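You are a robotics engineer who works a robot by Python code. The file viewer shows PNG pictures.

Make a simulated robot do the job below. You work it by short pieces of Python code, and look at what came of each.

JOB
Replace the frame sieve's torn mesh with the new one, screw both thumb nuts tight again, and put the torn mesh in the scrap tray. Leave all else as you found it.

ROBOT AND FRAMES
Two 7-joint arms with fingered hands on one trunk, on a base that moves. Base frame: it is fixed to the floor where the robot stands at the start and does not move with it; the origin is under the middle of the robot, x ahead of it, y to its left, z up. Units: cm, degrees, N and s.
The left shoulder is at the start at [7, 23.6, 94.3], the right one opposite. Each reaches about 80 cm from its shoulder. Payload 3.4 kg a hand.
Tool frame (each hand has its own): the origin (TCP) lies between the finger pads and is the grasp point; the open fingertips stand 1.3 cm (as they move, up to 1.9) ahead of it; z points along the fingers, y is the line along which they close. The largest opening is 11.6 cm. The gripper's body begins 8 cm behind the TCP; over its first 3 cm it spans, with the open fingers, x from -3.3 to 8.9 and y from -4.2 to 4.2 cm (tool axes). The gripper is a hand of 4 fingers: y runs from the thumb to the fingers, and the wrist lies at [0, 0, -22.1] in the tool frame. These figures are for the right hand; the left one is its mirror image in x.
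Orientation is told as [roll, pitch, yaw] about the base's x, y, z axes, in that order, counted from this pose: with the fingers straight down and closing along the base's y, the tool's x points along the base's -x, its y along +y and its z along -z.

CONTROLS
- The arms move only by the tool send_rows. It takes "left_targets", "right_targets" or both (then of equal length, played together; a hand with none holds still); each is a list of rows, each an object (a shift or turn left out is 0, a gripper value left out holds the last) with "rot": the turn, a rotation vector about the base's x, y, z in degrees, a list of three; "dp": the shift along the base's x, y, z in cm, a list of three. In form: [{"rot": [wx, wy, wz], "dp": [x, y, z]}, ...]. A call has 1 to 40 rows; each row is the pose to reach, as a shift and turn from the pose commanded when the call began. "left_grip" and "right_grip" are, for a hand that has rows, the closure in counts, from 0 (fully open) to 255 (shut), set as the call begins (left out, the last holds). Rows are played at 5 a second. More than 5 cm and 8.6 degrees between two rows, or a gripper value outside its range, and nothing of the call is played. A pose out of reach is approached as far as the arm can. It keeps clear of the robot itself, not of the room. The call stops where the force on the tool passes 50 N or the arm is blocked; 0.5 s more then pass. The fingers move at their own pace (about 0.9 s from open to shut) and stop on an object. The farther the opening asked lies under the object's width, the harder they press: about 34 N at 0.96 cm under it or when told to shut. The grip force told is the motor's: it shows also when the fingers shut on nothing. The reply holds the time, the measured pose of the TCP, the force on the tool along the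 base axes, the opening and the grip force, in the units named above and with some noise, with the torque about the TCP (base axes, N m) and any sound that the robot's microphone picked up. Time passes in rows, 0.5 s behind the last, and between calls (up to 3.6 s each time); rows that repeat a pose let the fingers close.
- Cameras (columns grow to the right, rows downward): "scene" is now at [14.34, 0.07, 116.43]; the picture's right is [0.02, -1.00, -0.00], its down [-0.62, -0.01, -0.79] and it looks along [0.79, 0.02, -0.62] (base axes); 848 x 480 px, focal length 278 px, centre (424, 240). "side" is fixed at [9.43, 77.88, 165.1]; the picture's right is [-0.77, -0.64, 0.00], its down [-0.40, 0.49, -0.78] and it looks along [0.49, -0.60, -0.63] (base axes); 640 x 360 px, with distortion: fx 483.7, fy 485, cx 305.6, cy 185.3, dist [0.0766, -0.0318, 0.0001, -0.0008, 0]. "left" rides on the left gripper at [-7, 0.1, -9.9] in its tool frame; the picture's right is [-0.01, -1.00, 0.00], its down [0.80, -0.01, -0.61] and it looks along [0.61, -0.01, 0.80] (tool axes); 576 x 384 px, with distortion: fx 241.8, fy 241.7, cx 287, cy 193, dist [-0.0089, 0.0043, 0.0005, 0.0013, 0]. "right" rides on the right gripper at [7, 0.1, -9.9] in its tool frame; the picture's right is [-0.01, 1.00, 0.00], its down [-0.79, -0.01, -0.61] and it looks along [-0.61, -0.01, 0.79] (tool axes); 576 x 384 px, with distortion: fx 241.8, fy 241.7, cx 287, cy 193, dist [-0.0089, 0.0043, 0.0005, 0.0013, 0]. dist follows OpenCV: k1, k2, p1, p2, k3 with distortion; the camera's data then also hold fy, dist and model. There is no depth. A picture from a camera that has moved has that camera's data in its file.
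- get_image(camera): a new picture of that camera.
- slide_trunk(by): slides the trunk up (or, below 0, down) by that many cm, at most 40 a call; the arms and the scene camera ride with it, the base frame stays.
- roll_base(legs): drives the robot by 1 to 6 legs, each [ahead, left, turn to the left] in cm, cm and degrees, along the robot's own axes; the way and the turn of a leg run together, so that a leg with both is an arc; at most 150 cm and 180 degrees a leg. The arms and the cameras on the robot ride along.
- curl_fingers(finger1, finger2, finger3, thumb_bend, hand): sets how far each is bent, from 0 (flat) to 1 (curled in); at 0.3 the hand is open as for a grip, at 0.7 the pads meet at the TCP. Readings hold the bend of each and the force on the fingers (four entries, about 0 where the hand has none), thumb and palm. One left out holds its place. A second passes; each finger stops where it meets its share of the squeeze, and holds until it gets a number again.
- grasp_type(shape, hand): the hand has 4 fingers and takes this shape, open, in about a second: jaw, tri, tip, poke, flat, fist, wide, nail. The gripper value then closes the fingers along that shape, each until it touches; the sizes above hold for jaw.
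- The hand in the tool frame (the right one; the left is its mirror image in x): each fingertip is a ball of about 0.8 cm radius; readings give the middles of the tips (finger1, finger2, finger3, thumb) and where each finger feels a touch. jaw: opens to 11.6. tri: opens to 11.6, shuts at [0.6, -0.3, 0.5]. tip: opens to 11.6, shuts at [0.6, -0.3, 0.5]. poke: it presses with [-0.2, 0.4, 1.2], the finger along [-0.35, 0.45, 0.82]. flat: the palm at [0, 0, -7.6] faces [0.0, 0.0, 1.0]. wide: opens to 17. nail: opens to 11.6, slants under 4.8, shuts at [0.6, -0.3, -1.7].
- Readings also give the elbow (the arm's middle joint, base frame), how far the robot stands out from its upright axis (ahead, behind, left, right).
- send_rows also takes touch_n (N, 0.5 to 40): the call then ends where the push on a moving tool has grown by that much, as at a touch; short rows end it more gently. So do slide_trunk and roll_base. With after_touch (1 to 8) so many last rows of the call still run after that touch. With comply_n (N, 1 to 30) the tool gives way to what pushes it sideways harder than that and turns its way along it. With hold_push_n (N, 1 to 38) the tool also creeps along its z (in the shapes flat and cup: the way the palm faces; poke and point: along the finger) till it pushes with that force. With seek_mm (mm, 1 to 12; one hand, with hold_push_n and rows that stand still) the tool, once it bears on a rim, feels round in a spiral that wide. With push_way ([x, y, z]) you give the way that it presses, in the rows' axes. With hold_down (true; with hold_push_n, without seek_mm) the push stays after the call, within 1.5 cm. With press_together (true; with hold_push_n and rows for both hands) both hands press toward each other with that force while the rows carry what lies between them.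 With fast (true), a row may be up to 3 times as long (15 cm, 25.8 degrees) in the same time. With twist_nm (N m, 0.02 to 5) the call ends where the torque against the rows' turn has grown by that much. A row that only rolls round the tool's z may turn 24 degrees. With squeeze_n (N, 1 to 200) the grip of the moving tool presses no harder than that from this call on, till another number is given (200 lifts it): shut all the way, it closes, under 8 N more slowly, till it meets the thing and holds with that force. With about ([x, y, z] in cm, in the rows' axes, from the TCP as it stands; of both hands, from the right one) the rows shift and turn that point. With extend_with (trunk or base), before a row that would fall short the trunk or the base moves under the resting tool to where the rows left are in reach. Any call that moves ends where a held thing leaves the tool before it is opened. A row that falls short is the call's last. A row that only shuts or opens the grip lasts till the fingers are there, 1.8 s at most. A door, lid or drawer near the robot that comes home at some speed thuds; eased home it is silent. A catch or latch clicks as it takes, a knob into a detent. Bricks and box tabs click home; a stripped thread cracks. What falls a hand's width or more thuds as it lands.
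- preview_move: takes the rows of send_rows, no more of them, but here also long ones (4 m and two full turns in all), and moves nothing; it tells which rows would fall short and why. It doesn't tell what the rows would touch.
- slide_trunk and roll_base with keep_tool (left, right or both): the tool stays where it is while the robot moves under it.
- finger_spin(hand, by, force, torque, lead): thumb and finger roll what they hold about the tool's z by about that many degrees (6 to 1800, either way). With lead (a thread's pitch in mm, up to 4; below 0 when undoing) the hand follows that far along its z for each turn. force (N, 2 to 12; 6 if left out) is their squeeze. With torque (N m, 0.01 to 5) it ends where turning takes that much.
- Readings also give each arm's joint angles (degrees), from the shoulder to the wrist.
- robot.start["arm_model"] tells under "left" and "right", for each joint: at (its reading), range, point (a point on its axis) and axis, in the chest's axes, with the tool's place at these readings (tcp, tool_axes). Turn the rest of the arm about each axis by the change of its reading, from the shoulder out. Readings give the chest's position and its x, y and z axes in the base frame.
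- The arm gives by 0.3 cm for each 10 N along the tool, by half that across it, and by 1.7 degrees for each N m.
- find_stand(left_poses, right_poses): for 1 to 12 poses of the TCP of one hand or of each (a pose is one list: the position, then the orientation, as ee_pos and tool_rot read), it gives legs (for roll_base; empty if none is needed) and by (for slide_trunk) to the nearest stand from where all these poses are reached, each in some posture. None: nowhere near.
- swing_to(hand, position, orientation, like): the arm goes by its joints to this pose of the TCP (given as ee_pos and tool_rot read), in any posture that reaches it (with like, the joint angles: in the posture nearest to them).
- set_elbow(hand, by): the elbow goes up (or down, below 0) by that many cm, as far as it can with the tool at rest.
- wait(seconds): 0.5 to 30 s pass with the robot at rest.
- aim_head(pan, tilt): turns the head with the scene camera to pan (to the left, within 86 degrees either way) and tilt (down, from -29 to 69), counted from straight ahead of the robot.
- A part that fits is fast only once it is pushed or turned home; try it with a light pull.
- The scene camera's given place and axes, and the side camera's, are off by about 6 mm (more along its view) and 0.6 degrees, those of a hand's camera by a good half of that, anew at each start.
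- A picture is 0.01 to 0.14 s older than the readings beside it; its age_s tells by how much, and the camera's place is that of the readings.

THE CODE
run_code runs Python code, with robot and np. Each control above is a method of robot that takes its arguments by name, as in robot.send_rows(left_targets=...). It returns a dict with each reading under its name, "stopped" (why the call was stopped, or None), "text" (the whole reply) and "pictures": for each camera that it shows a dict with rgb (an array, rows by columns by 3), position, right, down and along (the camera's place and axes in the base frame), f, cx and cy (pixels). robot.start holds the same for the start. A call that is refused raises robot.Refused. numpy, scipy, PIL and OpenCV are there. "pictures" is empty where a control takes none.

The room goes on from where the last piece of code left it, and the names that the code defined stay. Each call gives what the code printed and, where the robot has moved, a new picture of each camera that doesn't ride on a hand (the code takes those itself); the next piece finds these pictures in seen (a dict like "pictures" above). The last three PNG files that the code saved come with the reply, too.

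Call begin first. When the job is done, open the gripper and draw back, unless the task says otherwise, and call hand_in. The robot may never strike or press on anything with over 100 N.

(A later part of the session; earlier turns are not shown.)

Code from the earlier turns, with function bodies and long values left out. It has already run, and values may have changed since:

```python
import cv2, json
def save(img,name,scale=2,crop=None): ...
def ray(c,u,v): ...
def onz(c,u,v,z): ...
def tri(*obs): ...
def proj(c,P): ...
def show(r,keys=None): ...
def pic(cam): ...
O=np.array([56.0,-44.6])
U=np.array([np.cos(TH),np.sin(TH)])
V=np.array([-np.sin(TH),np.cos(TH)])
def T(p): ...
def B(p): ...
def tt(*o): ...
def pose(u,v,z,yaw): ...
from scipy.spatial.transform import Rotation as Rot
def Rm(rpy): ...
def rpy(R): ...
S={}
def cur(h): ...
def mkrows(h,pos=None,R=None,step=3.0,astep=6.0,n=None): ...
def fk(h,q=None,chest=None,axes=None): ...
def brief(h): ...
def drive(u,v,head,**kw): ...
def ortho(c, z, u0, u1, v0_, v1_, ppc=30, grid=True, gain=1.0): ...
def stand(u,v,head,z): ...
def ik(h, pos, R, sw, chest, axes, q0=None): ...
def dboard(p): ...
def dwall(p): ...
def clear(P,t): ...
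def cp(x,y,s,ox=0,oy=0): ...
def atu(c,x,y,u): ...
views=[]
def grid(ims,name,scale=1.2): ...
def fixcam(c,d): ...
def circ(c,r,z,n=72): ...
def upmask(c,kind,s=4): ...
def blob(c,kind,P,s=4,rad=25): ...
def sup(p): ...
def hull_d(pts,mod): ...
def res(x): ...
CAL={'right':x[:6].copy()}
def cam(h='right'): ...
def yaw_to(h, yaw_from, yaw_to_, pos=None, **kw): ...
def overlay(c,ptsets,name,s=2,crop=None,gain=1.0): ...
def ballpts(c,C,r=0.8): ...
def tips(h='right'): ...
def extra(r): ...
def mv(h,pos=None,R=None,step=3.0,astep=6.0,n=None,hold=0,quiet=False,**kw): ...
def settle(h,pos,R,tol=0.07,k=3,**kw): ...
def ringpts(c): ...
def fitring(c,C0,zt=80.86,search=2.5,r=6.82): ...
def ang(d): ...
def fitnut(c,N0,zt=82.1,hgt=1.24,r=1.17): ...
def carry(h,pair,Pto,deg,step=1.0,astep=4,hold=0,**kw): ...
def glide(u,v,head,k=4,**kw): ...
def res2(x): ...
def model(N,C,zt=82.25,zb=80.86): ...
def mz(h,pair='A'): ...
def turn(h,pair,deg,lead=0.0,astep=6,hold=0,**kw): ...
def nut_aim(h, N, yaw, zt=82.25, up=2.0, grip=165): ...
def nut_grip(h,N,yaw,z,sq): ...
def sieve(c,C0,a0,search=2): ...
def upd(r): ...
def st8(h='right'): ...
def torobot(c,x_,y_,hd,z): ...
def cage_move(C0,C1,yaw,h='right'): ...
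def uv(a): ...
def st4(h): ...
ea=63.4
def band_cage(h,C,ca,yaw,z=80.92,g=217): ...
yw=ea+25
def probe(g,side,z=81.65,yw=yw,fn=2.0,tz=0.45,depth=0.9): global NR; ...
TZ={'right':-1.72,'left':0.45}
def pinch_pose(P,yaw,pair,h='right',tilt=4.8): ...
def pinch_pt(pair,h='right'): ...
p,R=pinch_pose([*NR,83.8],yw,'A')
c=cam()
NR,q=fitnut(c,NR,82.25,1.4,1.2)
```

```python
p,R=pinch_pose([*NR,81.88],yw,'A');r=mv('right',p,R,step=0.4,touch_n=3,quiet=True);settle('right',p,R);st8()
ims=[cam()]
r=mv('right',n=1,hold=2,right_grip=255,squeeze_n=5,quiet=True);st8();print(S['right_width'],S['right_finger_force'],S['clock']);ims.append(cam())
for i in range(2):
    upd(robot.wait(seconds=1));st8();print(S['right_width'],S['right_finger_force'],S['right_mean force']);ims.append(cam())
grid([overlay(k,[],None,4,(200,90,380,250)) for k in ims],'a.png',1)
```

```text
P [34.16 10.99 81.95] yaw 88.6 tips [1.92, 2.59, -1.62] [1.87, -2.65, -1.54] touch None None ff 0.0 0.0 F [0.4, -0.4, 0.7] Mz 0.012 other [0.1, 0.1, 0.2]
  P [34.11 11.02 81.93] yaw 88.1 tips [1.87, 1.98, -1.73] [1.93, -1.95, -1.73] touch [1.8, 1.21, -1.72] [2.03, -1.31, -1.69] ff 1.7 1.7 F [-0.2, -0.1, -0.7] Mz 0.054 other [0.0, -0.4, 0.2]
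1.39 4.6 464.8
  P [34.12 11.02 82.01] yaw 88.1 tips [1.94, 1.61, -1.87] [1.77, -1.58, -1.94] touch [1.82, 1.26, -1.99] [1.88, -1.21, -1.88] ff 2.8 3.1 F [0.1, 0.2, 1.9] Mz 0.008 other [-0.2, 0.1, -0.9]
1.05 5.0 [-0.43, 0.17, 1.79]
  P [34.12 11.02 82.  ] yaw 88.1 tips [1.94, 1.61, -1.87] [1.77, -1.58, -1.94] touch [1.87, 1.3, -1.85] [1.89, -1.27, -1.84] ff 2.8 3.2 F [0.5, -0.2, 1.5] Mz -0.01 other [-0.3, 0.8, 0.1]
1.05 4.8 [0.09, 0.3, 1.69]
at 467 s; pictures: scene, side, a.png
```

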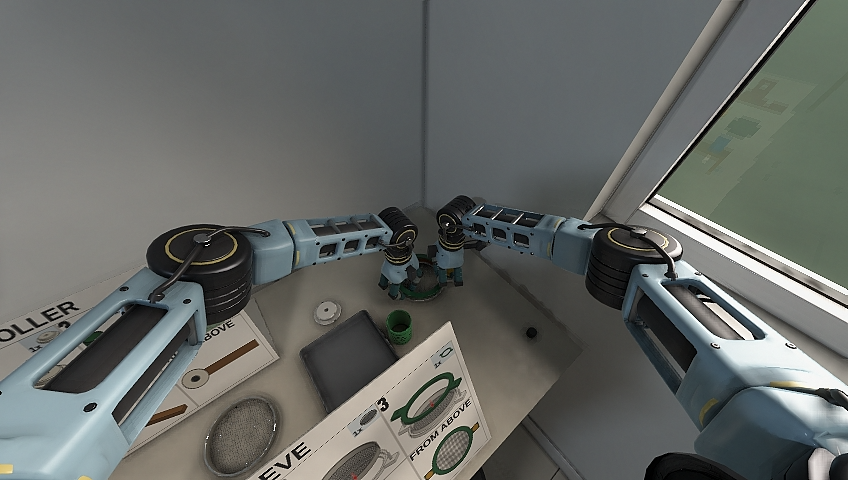

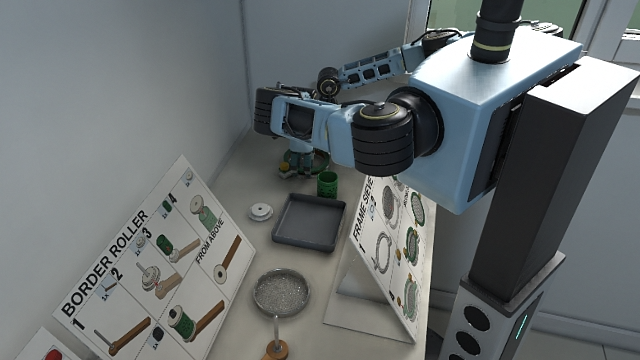

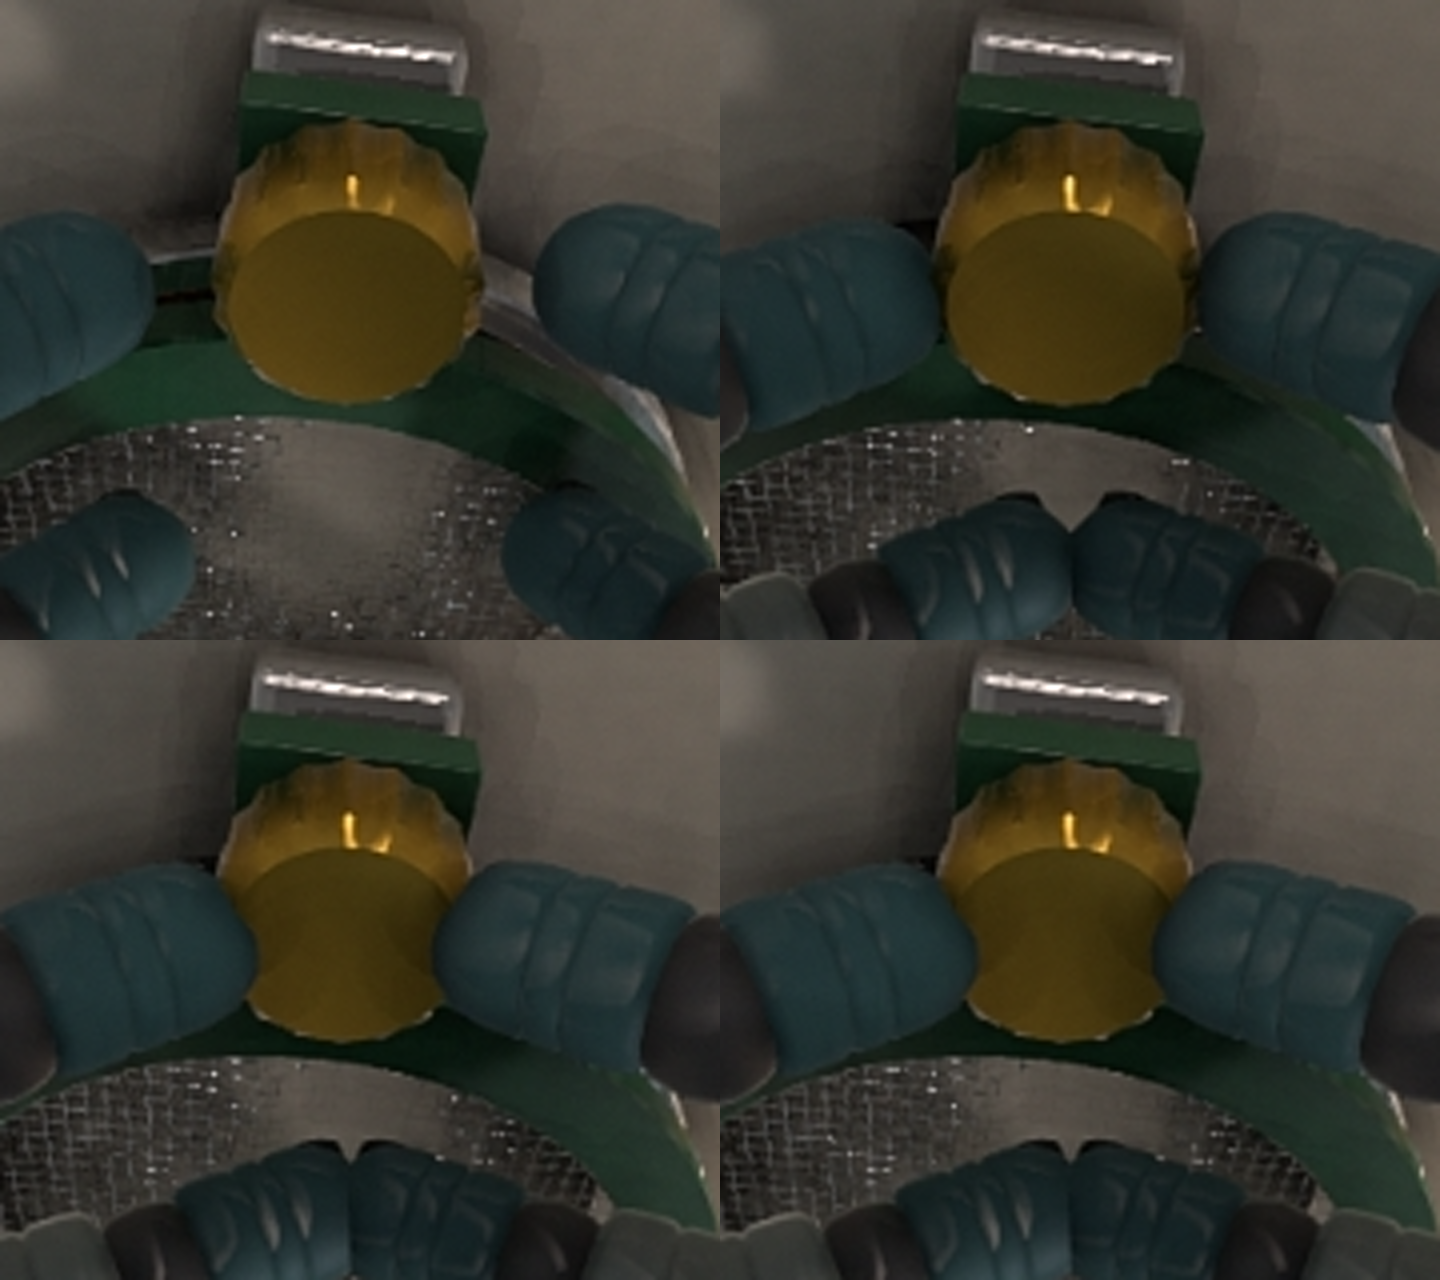

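```python
mv('right',n=1,hold=2,right_grip=170,quiet=True)
c=cam();NR,q=fitnut(c,NR,82.25,1.4,1.2);print(NR,q)
p,R=pinch_pose([*NR,81.65],yw,'A');r=mv('right',p,R,step=0.2,touch_n=3,quiet=True);settle('right',p,R);st8()
ims=[]
for sq in(5,9,14,20):
    r=mv('right',n=1,hold=6,right_grip=255,squeeze_n=sq,quiet=True);print(sq,S['right_width'],S['right_finger_force']);st8();ims.append(cam())
    if r['stopped'] or abs(S['right_ft_force'][2])>6 or S['right_finger forces'][0]<1: break
grid([overlay(k,[],None,4,(200,90,380,250)) for k in ims],'a.png',1)
```

```text
[33.9  10.96] 0.42
  P [33.94 10.78 81.52] yaw 88.1 tips [1.88, 2.65, -1.66] [1.86, -2.6, -1.59] touch None None ff 0.0 0.0 F [0.6, -0.1, -0.4] Mz 0.038 other [0.2, -0.2, 0.9]
5 1.5 3.3
  P [33.93 10.76 81.49] yaw 88.1 tips [1.96, 1.9, -1.77] [1.79, -1.94, -1.77] touch [1.7, 1.28, -1.67] [1.68, -1.21, -1.75] ff 2.3 1.9 F [-0.7, 0.3, 0.0] Mz 0.024 other [0.0, -0.8, 0.9]
9 1.34 8.8
  P [33.91 10.85 81.52] yaw 88.1 tips [1.91, 1.78, -1.81] [1.83, -1.78, -1.8] touch [1.65, 1.21, -1.81] [1.79, -1.24, -1.82] ff 6.7 6.8 F [0.1, -0.1, 0.3] Mz -0.042 other [0.1, -0.5, -0.3]
14 1.27 14.0
  P [33.92 10.84 81.53] yaw 88.1 tips [1.92, 1.66, -1.76] [1.83, -1.78, -1.8] touch [1.71, 1.22, -1.8] [1.67, -1.28, -1.78] ff 11.7 11.5 F [-0.5, -0.1, 0.1] Mz -0.01 other [0.2, 0.7, -0.4]
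20 1.22 19.4
  P [33.82 11.   81.55] yaw 88.1 tips [1.92, 1.66, -1.76] [1.88, -1.69, -1.73] touch [1.85, 1.23, -1.82] [1.72, -1.31, -1.76] ff 16.8 16.7 F [-1.4, -0.9, 0.1] Mz 0.008 other [0.2, -0.7, -0.2]
at 478 s; pictures: scene, side, a.png
```

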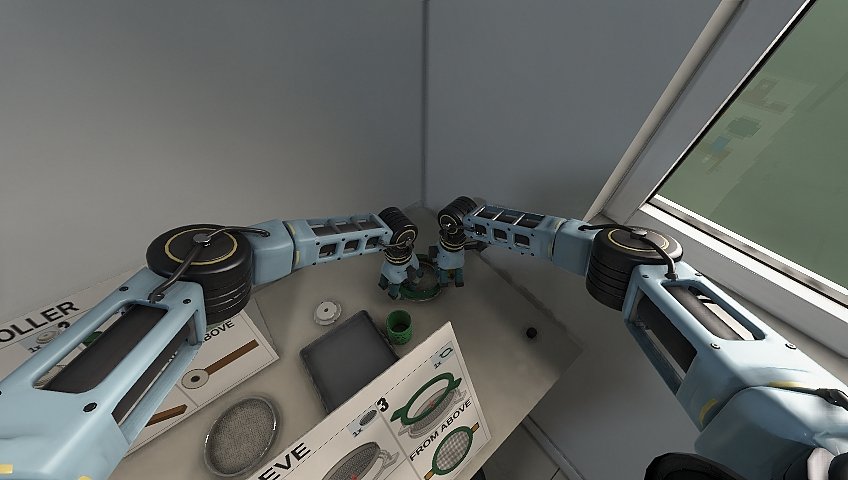

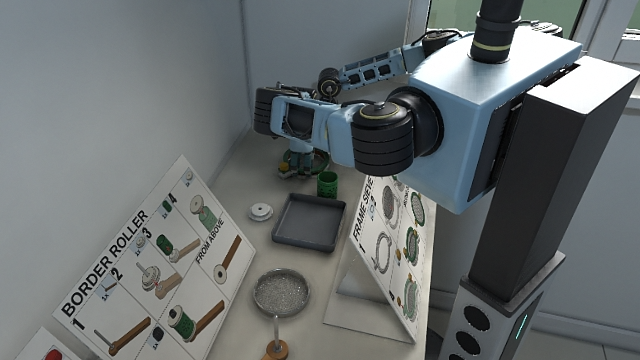

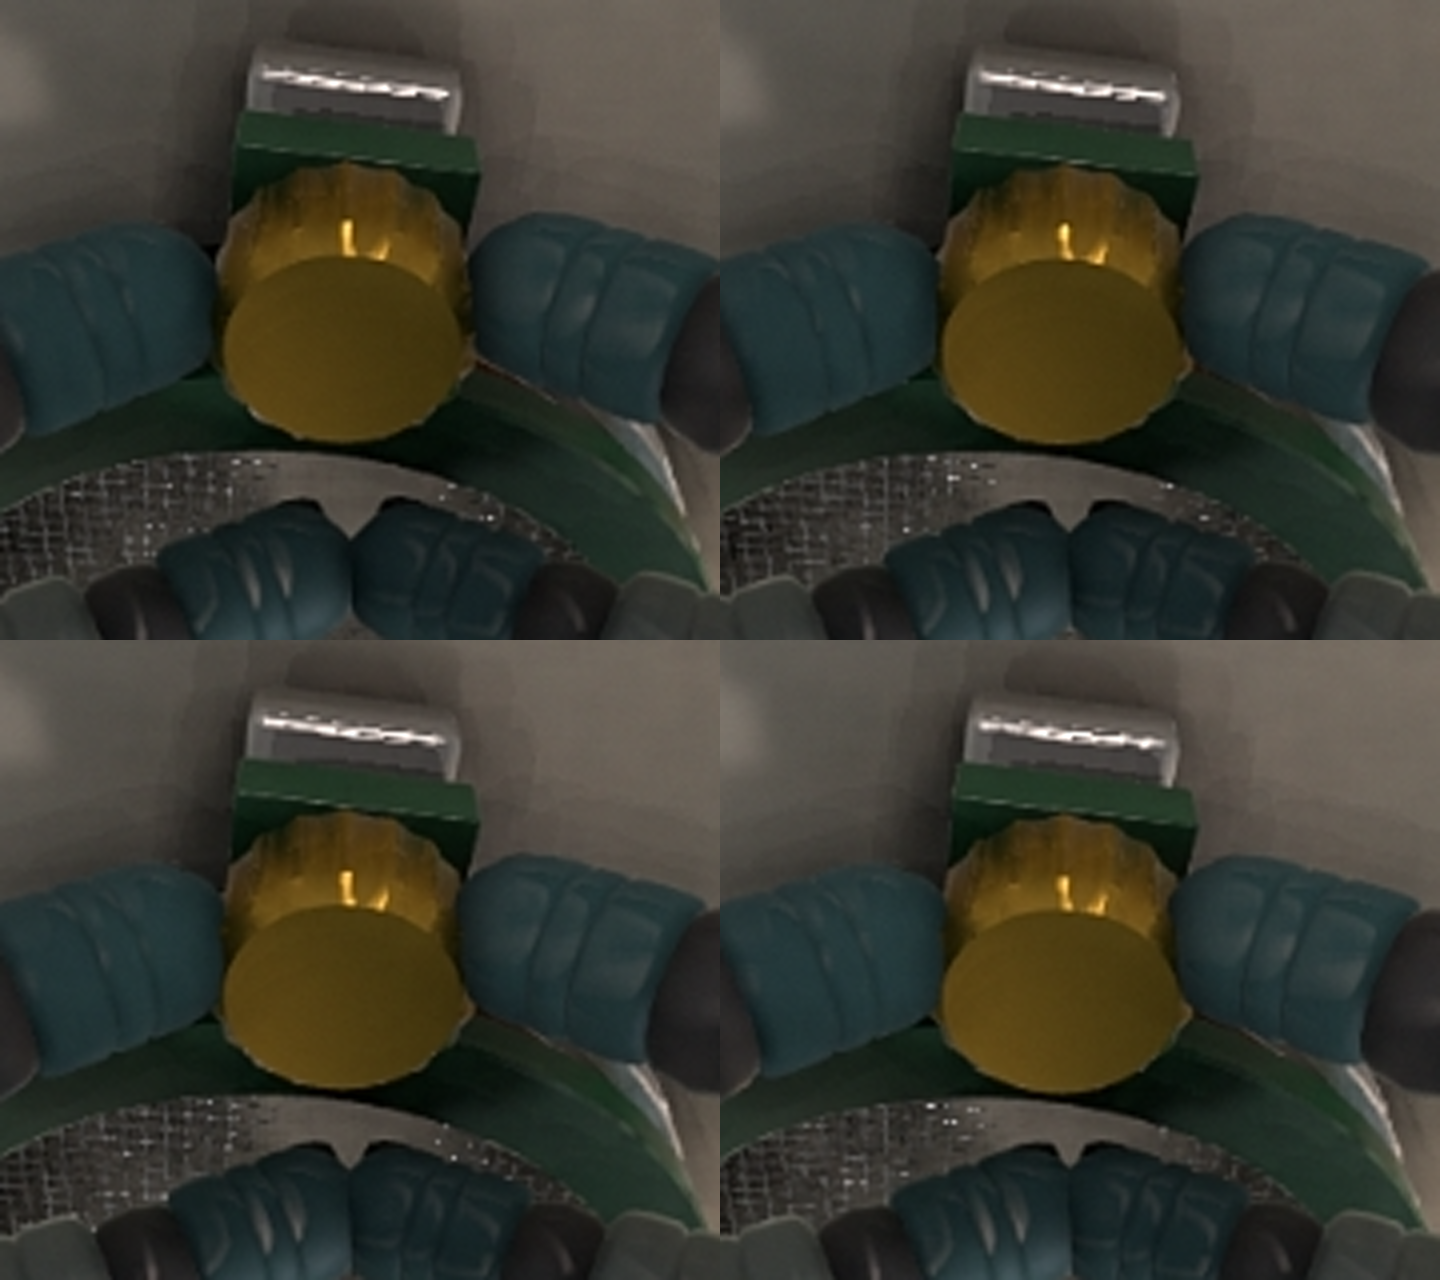

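```python
def nutoff(h,zt=82.25,c=None):
    # nut axis relative to the pinch point: world (u,v) and tool (x,y)
    c=c or cam(h);P=T(pinch_pt('A',h));N,q=fitnut(c,P[:2],zt,1.4,1.23)
    if N is None: return None,None,None
    d=N-P[:2];dw=B(N)-B(P[:2]);R=cur(h)[1]
    return N,d,np.array([dw@R[:2,0],dw@R[:2,1]])
def center(h,z,zt=82.25,tol=0.07,k=4,verbose=False):
    for i in range(k):
        N,d,dt=nutoff(h,zt);dz=z-pinch_pt('A',h)[2]
        if verbose: print('   off',dt,round(dz,2))
        if N is None or np.linalg.norm(d)>1.0: raise RuntimeError('nut lost %s'%d)
        if np.linalg.norm(d)<tol and abs(dz)<0.1: break
        if i==k-1: break
        sh=np.r_[B(d)-B([0,0]),dz if abs(dz)>0.06 else 0]
        upd(robot.send_rows(**{h+'_targets':[{'dp':sh.tolist()}]*2}))
    return N,dt
mv('right',n=1,hold=2,right_grip=175,quiet=True)
turn('right','A',-27,astep=5)
NR,dt=center('right',81.52,verbose=True)
r=mv('right',n=1,hold=6,right_grip=255,squeeze_n=8,quiet=True);st8()
r=mv('right',n=1,hold=3,right_grip=255,squeeze_n=20,quiet=True);st8();print(nutoff('right'))
save(cam(),'a.png',4,(170,70,410,290))
```

```text
right turn -27 yaw 61.2 P [33.83 10.96 81.71] F [-0.3, 0.7, -0.1] Mz 0.002 Fother [-0.6, 0.0, -0.4] tips [2.66, -2.47] ff 0.1
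   off [-0.37  0.11] -0.19
   off [-0.06  0.05] 0.04
   off [ 0.21 -0.02] 0.02
   off [-0.06  0.07] -0.05
  P [34.1  11.22 81.53] yaw 61.4 tips [1.93, 1.94, -1.84] [1.82, -1.88, -1.81] touch [1.72, 1.27, -1.87] [1.9, -1.19, -1.81] ff 6.3 5.8 F [-1.1, 0.0, 0.6] Mz 0.05 other [0.2, 0.0, -0.6]
  P [34.   11.2  81.53] yaw 61.5 tips [1.91, 1.8, -1.69] [1.82, -1.72, -1.94] touch [1.77, 1.27, -1.86] [1.94, -1.22, -1.92] ff 18.1 17.5 F [-1.0, 0.3, 0.5] Mz 0.091 other [0.2, 0.2, 0.0]
(array([33.89, 11.39]), array([-0.11,  0.19]), array([-0.03,  0.22]))
at 486 s; pictures: scene, side, a.png
```

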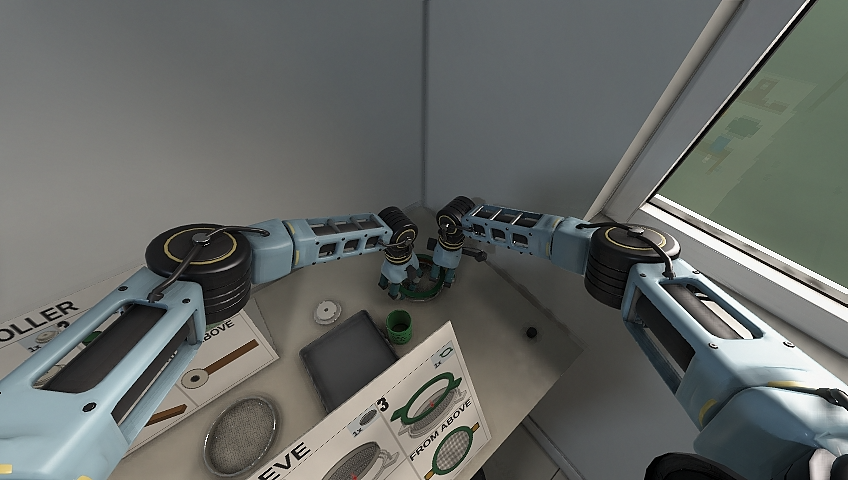

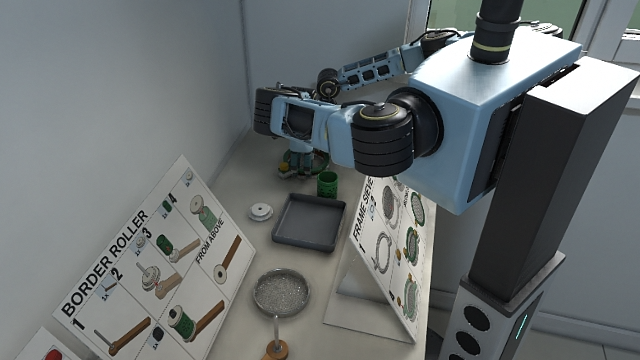

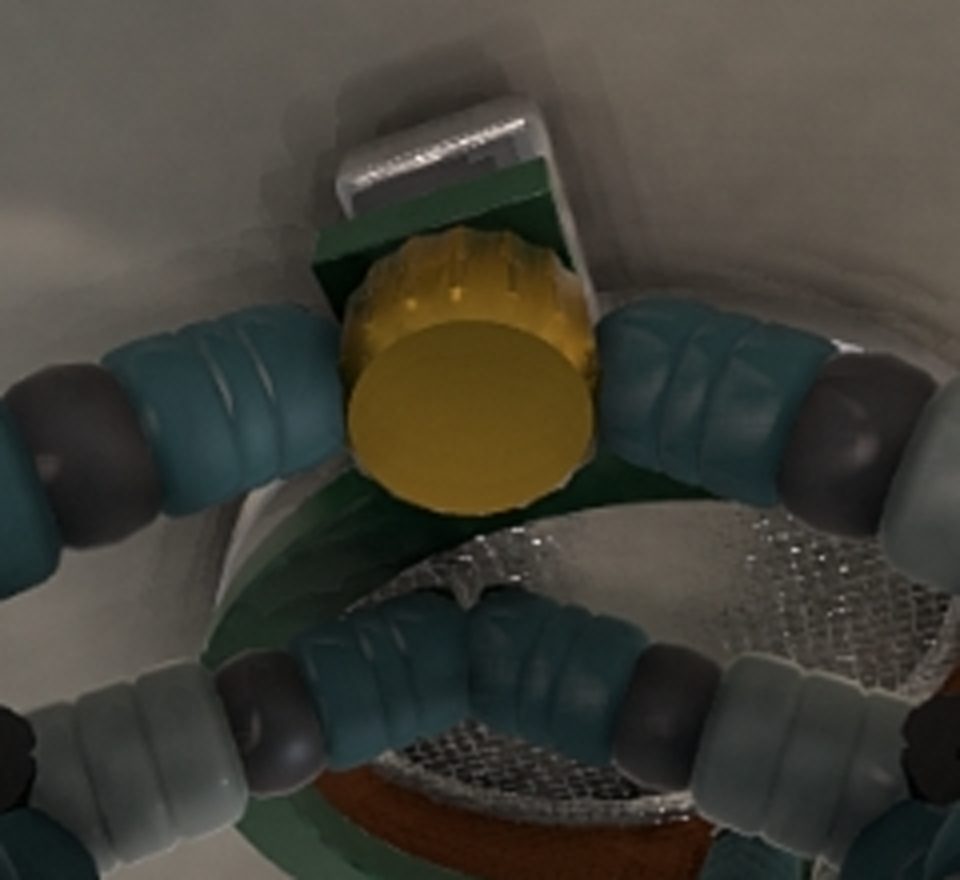

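```python
def tstep(h,deg,lead=0,astep=3,**kw):
    n=max(1,int(np.ceil(abs(deg)/astep)));ab=(pinch_pt('A',h)-cur(h)[0]).tolist()
    rows=[{'rot':[0,0,deg*(i+1)/n],'dp':[0,0,lead*deg/360*(i+1)/n]} for i in range(n)]
    r=upd(robot.send_rows(**{h+'_targets':rows},about=ab,**kw));extra(r)
    tc=S.get(h+'_touch') or [None]*4;o='left' if h=='right' else 'right'
    ok=tc[0] is not None and tc[3] is not None
    off=(abs(tc[0][0])+abs(tc[3][0]))/2-1.87 if ok else 9
    ft=S[h+'_fingertips']
    print('yaw %.1f Mz %.3f off %.2f'%(S[h+'_tool_rot'][2],mz(h),off),'touch',tc[0],tc[3],'tip y',ft[0][1],ft[3][1],'ff',S[h+'_finger forces'][0],'F',S[h+'_ft_force'],'oth',S[o+'_ft_force'],'P',T(pinch_pt('A',h)))
    return r,off
ims=[cam()]
for i in range(8):
    r,off=tstep('right',5);ims.append(cam())
    if r['stopped'] or abs(off)>0.3: break
sel=[ims[int(k)] for k in np.linspace(0,len(ims)-1,6).round()]
save(np.vstack([np.hstack([overlay(k,[],None,4,(220,80,360,220),1.3) for k in sel[j:j+3]]) for j in(0,3)]),'a.png',1)
```

```text
yaw 65.9 Mz -0.076 off 0.02 touch [1.83, 1.26, -1.71] [1.96, -1.24, -1.87] tip y 1.8 -1.63 ff 17.3 F [0.8, -1.3, 0.5] oth [0.1, -0.1, -0.4] P [34.03 11.12 81.56]
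yaw 71.0 Mz -0.117 off 0.10 touch [2.06, 1.32, -1.32] [1.89, -1.31, -1.33] tip y 1.52 -1.44 ff 14.1 F [1.1, 0.6, 0.4] oth [0.3, -0.2, 0.4] P [34.03 11.32 81.5 ]
   >> ['stopped in row 2 (right hand): the held thing left the tool; the commanded pose is now the measured one']
yaw 76.2 Mz -0.041 off 9.00 touch None None tip y 0.4 -0.53 ff 0.0 F [1.3, 0.9, -0.3] oth [-0.1, -0.7, -0.1] P [33.93 11.25 82.22]
at 489 s; pictures: scene, side, a.png
```

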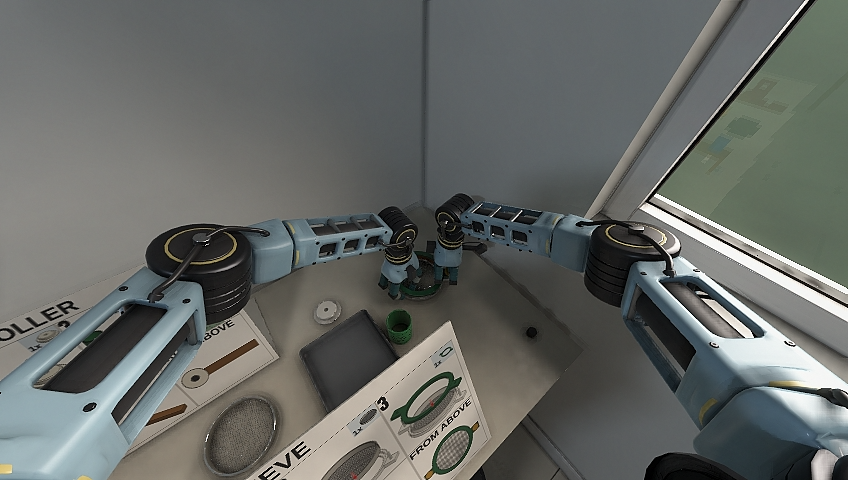

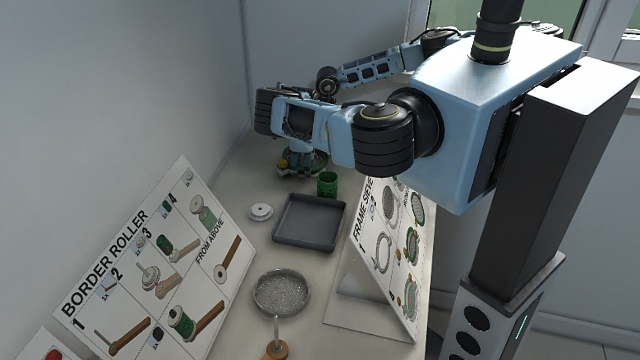

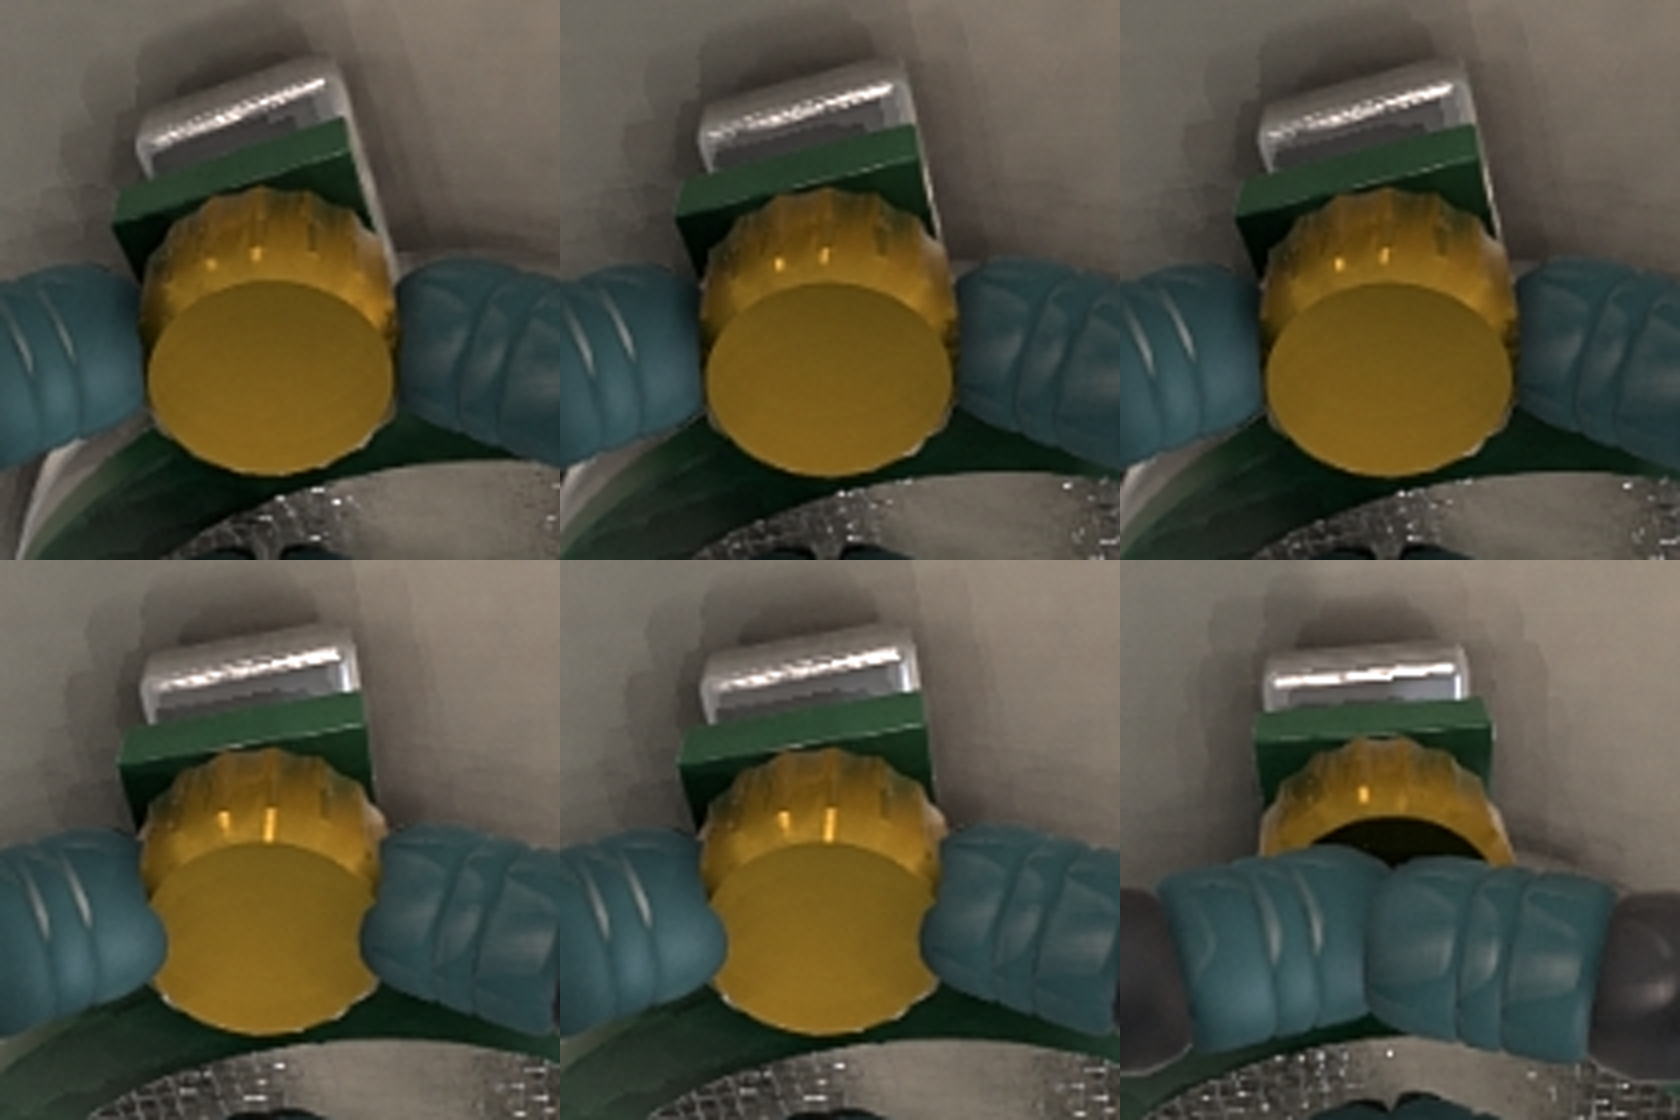

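```python
r=upd(robot.wait(seconds=1));print(r['text'])
print([T(t) for t in tips()])
a=cam();b=cam('left');save(a,'a.png',4,(170,70,410,290));save(b,'b.png',6,(440,190,576,330))
```

```text
clock: 491.3
left_ee_pos: [80.65, -6.71, 80.87]
left_tool_rot: [0.0, 0.2, 31.4]
left_ft_force: [-0.1, -1.2, 0.0]
left_mean force: [0.24, -0.21, -0.09]
left_wrist_torque: [0.03, 0.0, 0.01]
left_width: 1.76
left_finger_force: 0.2
left_shape: jaw
left_bend: [0.64, 0.64, 0.64, 0.64]
left_finger forces: [0.0, 0.1, 0.0, 0.0, 0.1, 0.0]
left_fingertips: [[-1.89, 1.74, 0.51], [1.91, 1.68, 0.46], [1.88, -1.73, 0.47], [-1.79, -1.71, 0.53]]
left_joint angles: [77.8, 4.4, -110.6, 59.9, -90.0, 65.3, 7.4]
left_elbow: [66.31, 17.4, 115.65]
right_ee_pos: [82.64, -18.11, 80.49]
right_tool_rot: [-0.1, -4.1, 76.1]
right_ft_force: [0.1, -0.7, 0.4]
right_mean force: [0.14, 0.09, 0.03]
right_wrist_torque: [0.03, 0.01, -0.01]
right_width: 0.01
right_finger_force: 19.6
right_shape: nail
right_bend: [0.79, 0.77, 0.78, 0.52]
right_finger forces: [0.0, 0.0, 0.0, 0.0, 0.0, 0.0]
right_fingertips: [[1.93, 0.34, -2.35], [-1.87, 0.39, -1.67], [-1.94, -0.33, -1.74], [1.76, -0.67, -2.09]]
right_joint angles: [71.2, 19.0, -97.2, 61.8, -97.5, 66.7, 50.5]
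right_elbow: [57.34, -34.56, 113.63]
trunk travel left (down, up): [-73.2, 20.8]
robot x, y, heading: [29.82, -0.79, -8.1]
stands out: [61.0, 26.3, 30.4, 36.8]
chest position: [30.45, -0.61, 122.55]
chest axes: [[0.9898, -0.1428, -0.0036], [0.1428, 0.9898, 0.0004], [0.0035, -0.0009, 1.0]]
head pan, tilt: [-4.9, 50.1]
[array([33.76, 11.34, 82.7 ]), array([36.13, 14.35, 82.29]), array([36.73, 13.95, 82.36]), array([34.66, 10.85, 82.45])]
at 491 s; pictures: scene, side, a.png, b.png
```

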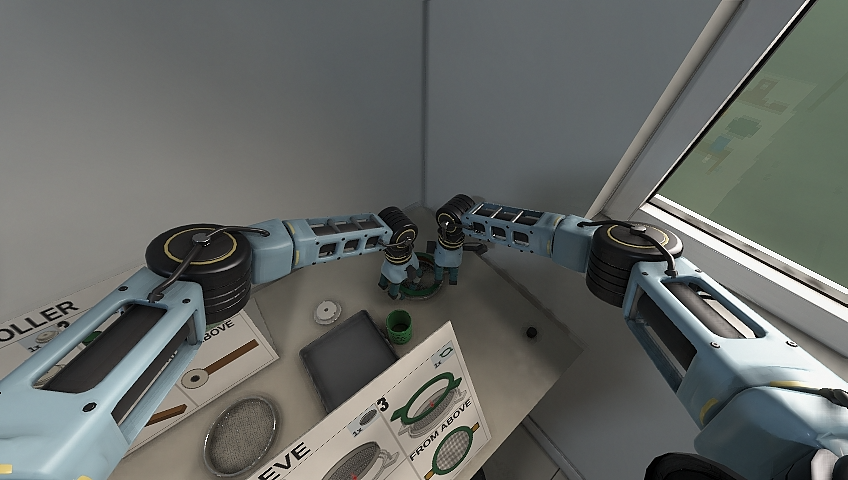

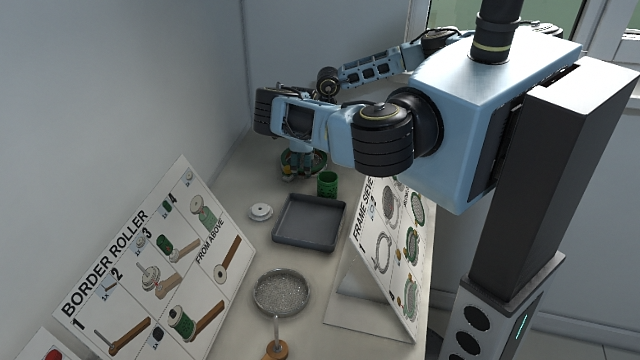

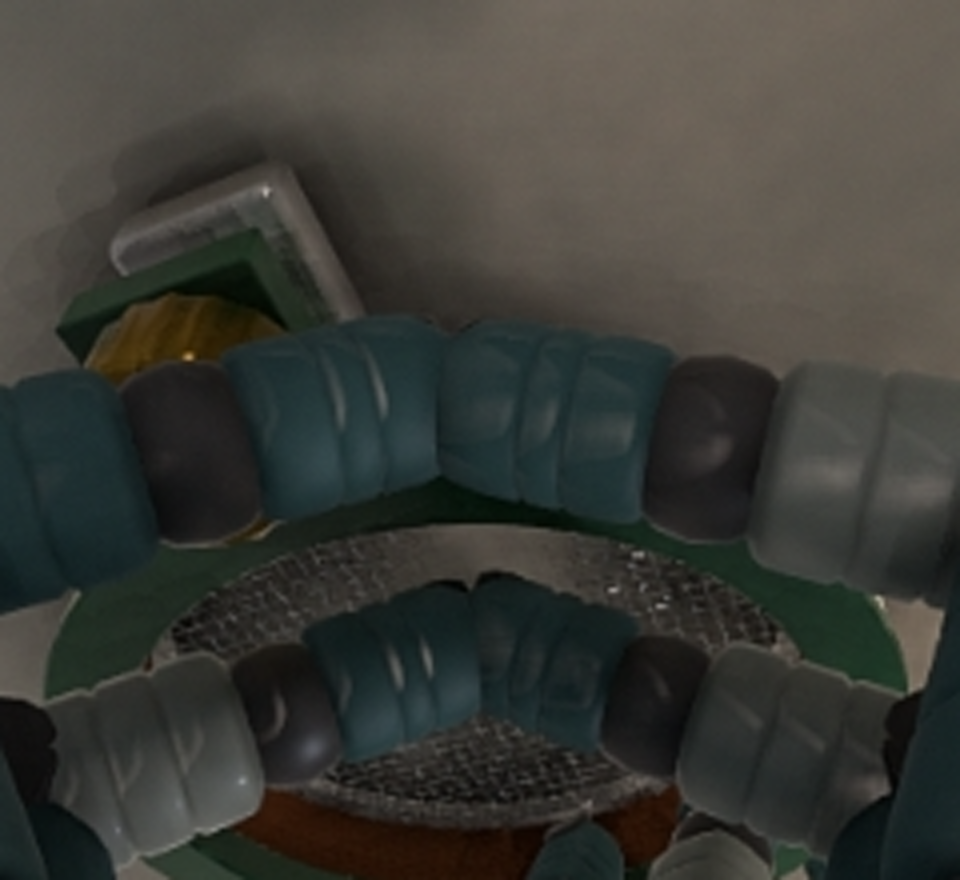

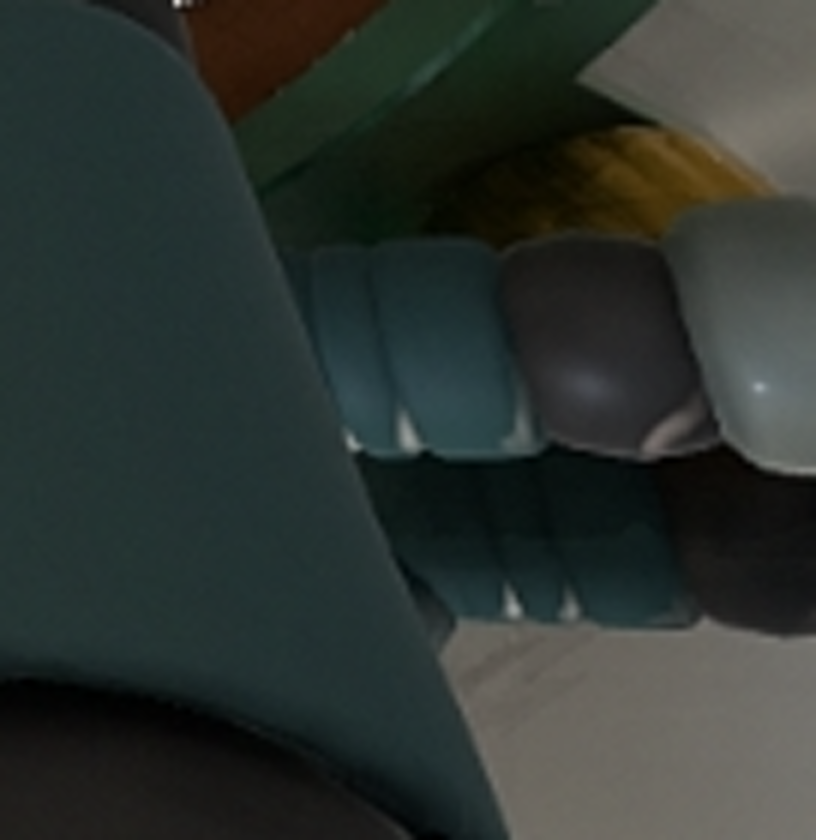

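```python
seq=list(ims)
p,R=cur('right');mv('right',p+[0,0,3.5],step=0.7,quiet=True);mv('right',n=1,hold=2,right_grip=165,quiet=True)
def unwrap(c,N,a0,a1,r=1.25,z0=80.4,z1=82.2):
    aa=np.radians(np.linspace(a0,a1,900));zz=np.linspace(z0,z1,130);A_,Z_=np.meshgrid(aa,zz)
    P=np.stack([N[0]+r*np.cos(A_),N[1]+r*np.sin(A_)],-1).reshape(-1,2)
    Pw=np.c_[O+P[:,:1]*U+P[:,1:]*V,Z_.reshape(-1)]
    px=proj(c,Pw).reshape(A_.shape+(2,)).astype(np.float32)
    im=cv2.remap(np.ascontiguousarray(c['rgb']),px[...,0],px[...,1],cv2.INTER_CUBIC)
    return np.clip(im*1.6,0,255).astype(np.uint8)
out=[]
for k in seq:
    p,R=k['tcp'];P=T(p+R@np.array([1.9,0,-1.72]))
    im=unwrap(k,P[:2],160,280)
    for a_ in range(160,281,10): cv2.line(im,(int((a_-160)*7.5),0),(int((a_-160)*7.5),10),(0,255,255),1)
    cv2.putText(im,'%.1f'%rpy(R)[2],(5,120),0,0.6,(255,255,0),2);out.append(im)
save(np.vstack(out),'a.png',1.5)
c=cam();print(fitnut(c,[36.2,9.8],82.25,1.4,1.23));save(c,'b.png',2);save(cam('left'),'c.png',1.5)
```

```text
(array([36.95, 10.24]), 0.37)
at 494 s; pictures: scene, side, a.png, b.png, c.png
```

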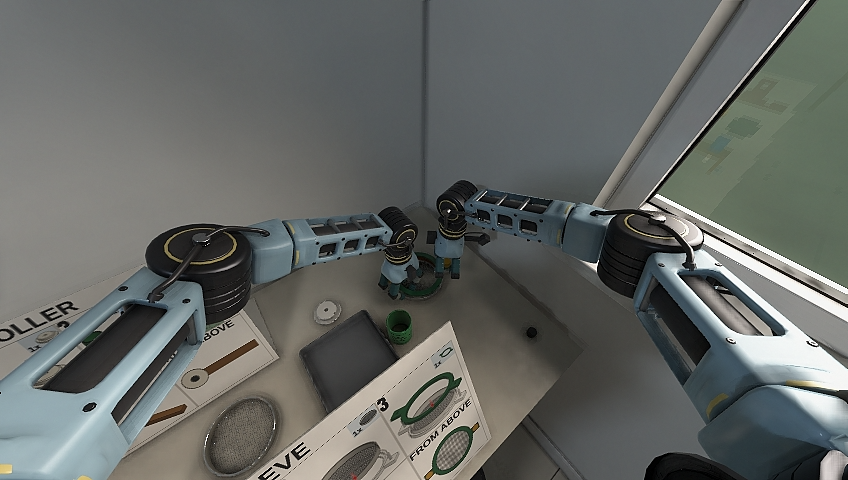

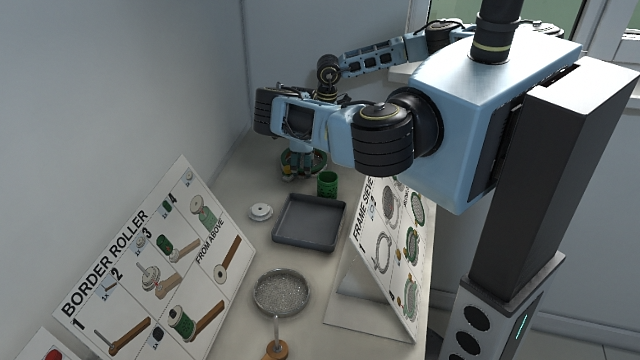

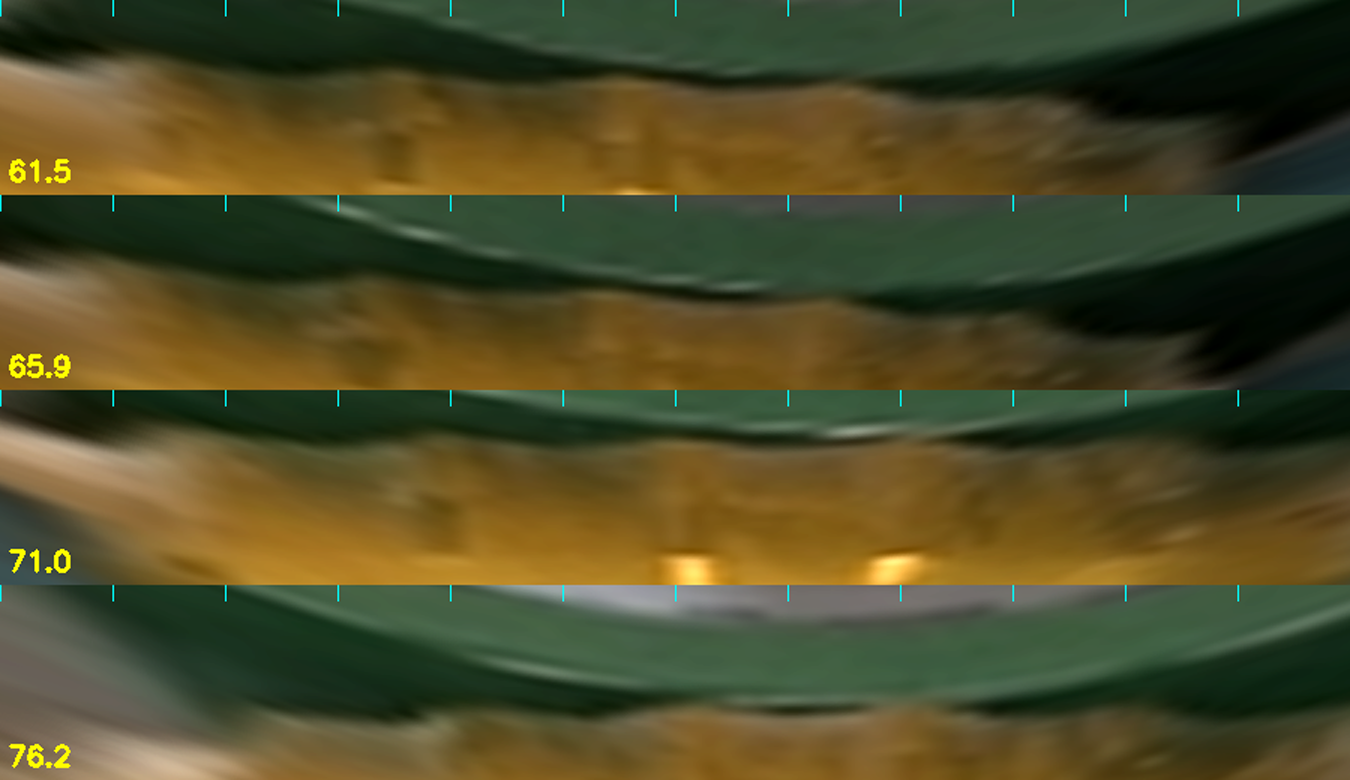

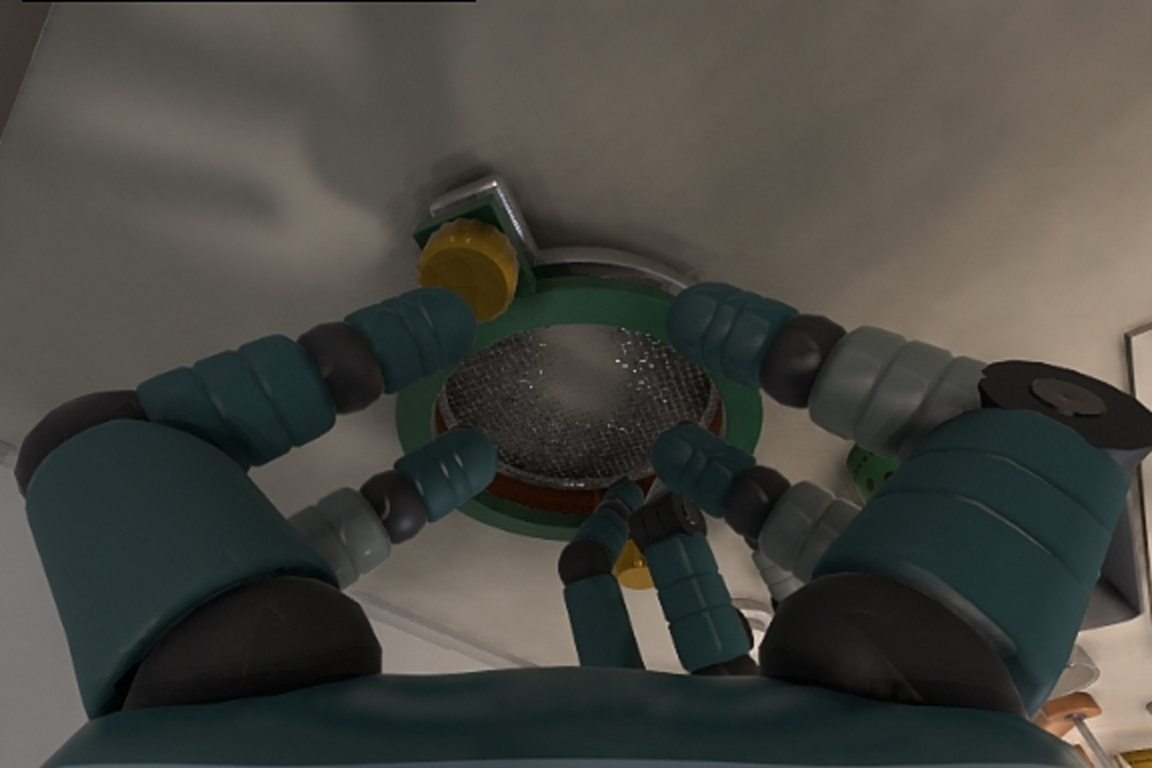

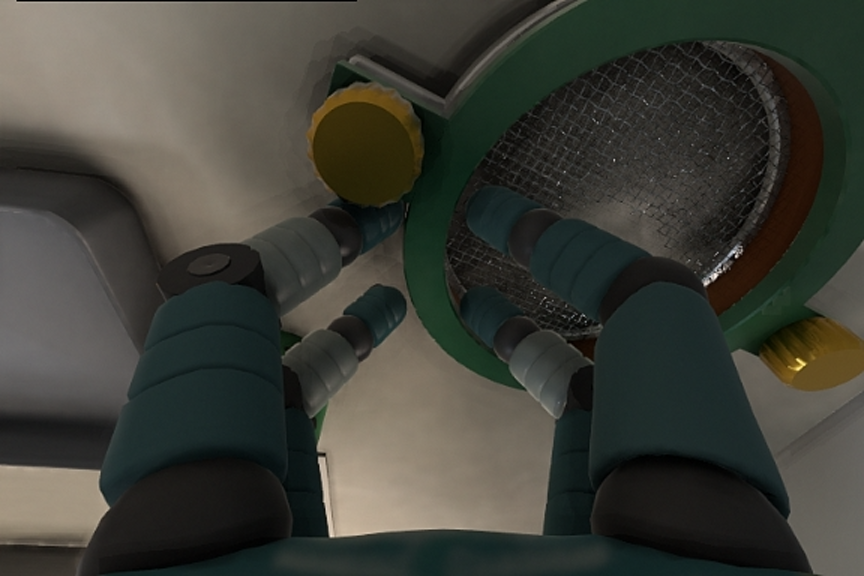

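```python
def mount(cs):
    ps=[];Rs=[]
    for k in cs:
        p,R=k['tcp'];M=np.array([k['right'],k['down'],k['along']]).T
        ps.append(R.T@(k['position']-p));Rs.append(R.T@M)
    return np.array(ps),Rot.from_matrix(np.array(Rs))
ps,Rs=mount([fixcam(k,CAL['right'])|{'tcp':k['tcp']} for k in views]+seq+[c])
print(ps);print((Rs*Rs.mean().inv()).as_rotvec(degrees=True))
a=[overlay(k,[],None,9,(250,115,325,160),1.5) for k in seq]
save(np.vstack([np.hstack(a[:2]),np.hstack(a[2:])]),'a.png',1)
```

```text
[[ 6.55  0.05 -9.8 ]
 [ 6.62  0.08 -9.78]
 [ 6.59  0.19 -9.81]
 [ 6.32  0.08 -9.58]
 [ 6.55  0.14 -9.85]
 [ 6.7   0.11 -9.65]
 [ 6.56  0.02 -9.68]
 [ 6.51  0.13 -9.61]
 [ 6.46  0.21 -9.66]
 [ 6.69  0.11 -9.78]
 [ 6.59  0.06 -9.74]
 [ 6.48  0.14 -9.72]]
[[-0.1   0.01 -0.08]
 [-0.12  0.01 -0.03]
 [ 0.04 -0.02  0.05]
 [ 0.05  0.14  0.06]
 [ 0.13 -0.03  0.04]
 [-0.02  0.2  -0.02]
 [ 0.03 -0.04 -0.02]
 [ 0.06 -0.1  -0.09]
 [ 0.13 -0.07  0.01]
 [-0.02 -0.08 -0.01]
 [-0.22 -0.01 -0.  ]
 [ 0.04 -0.03  0.08]]
at 494 s; pictures: a.png
```

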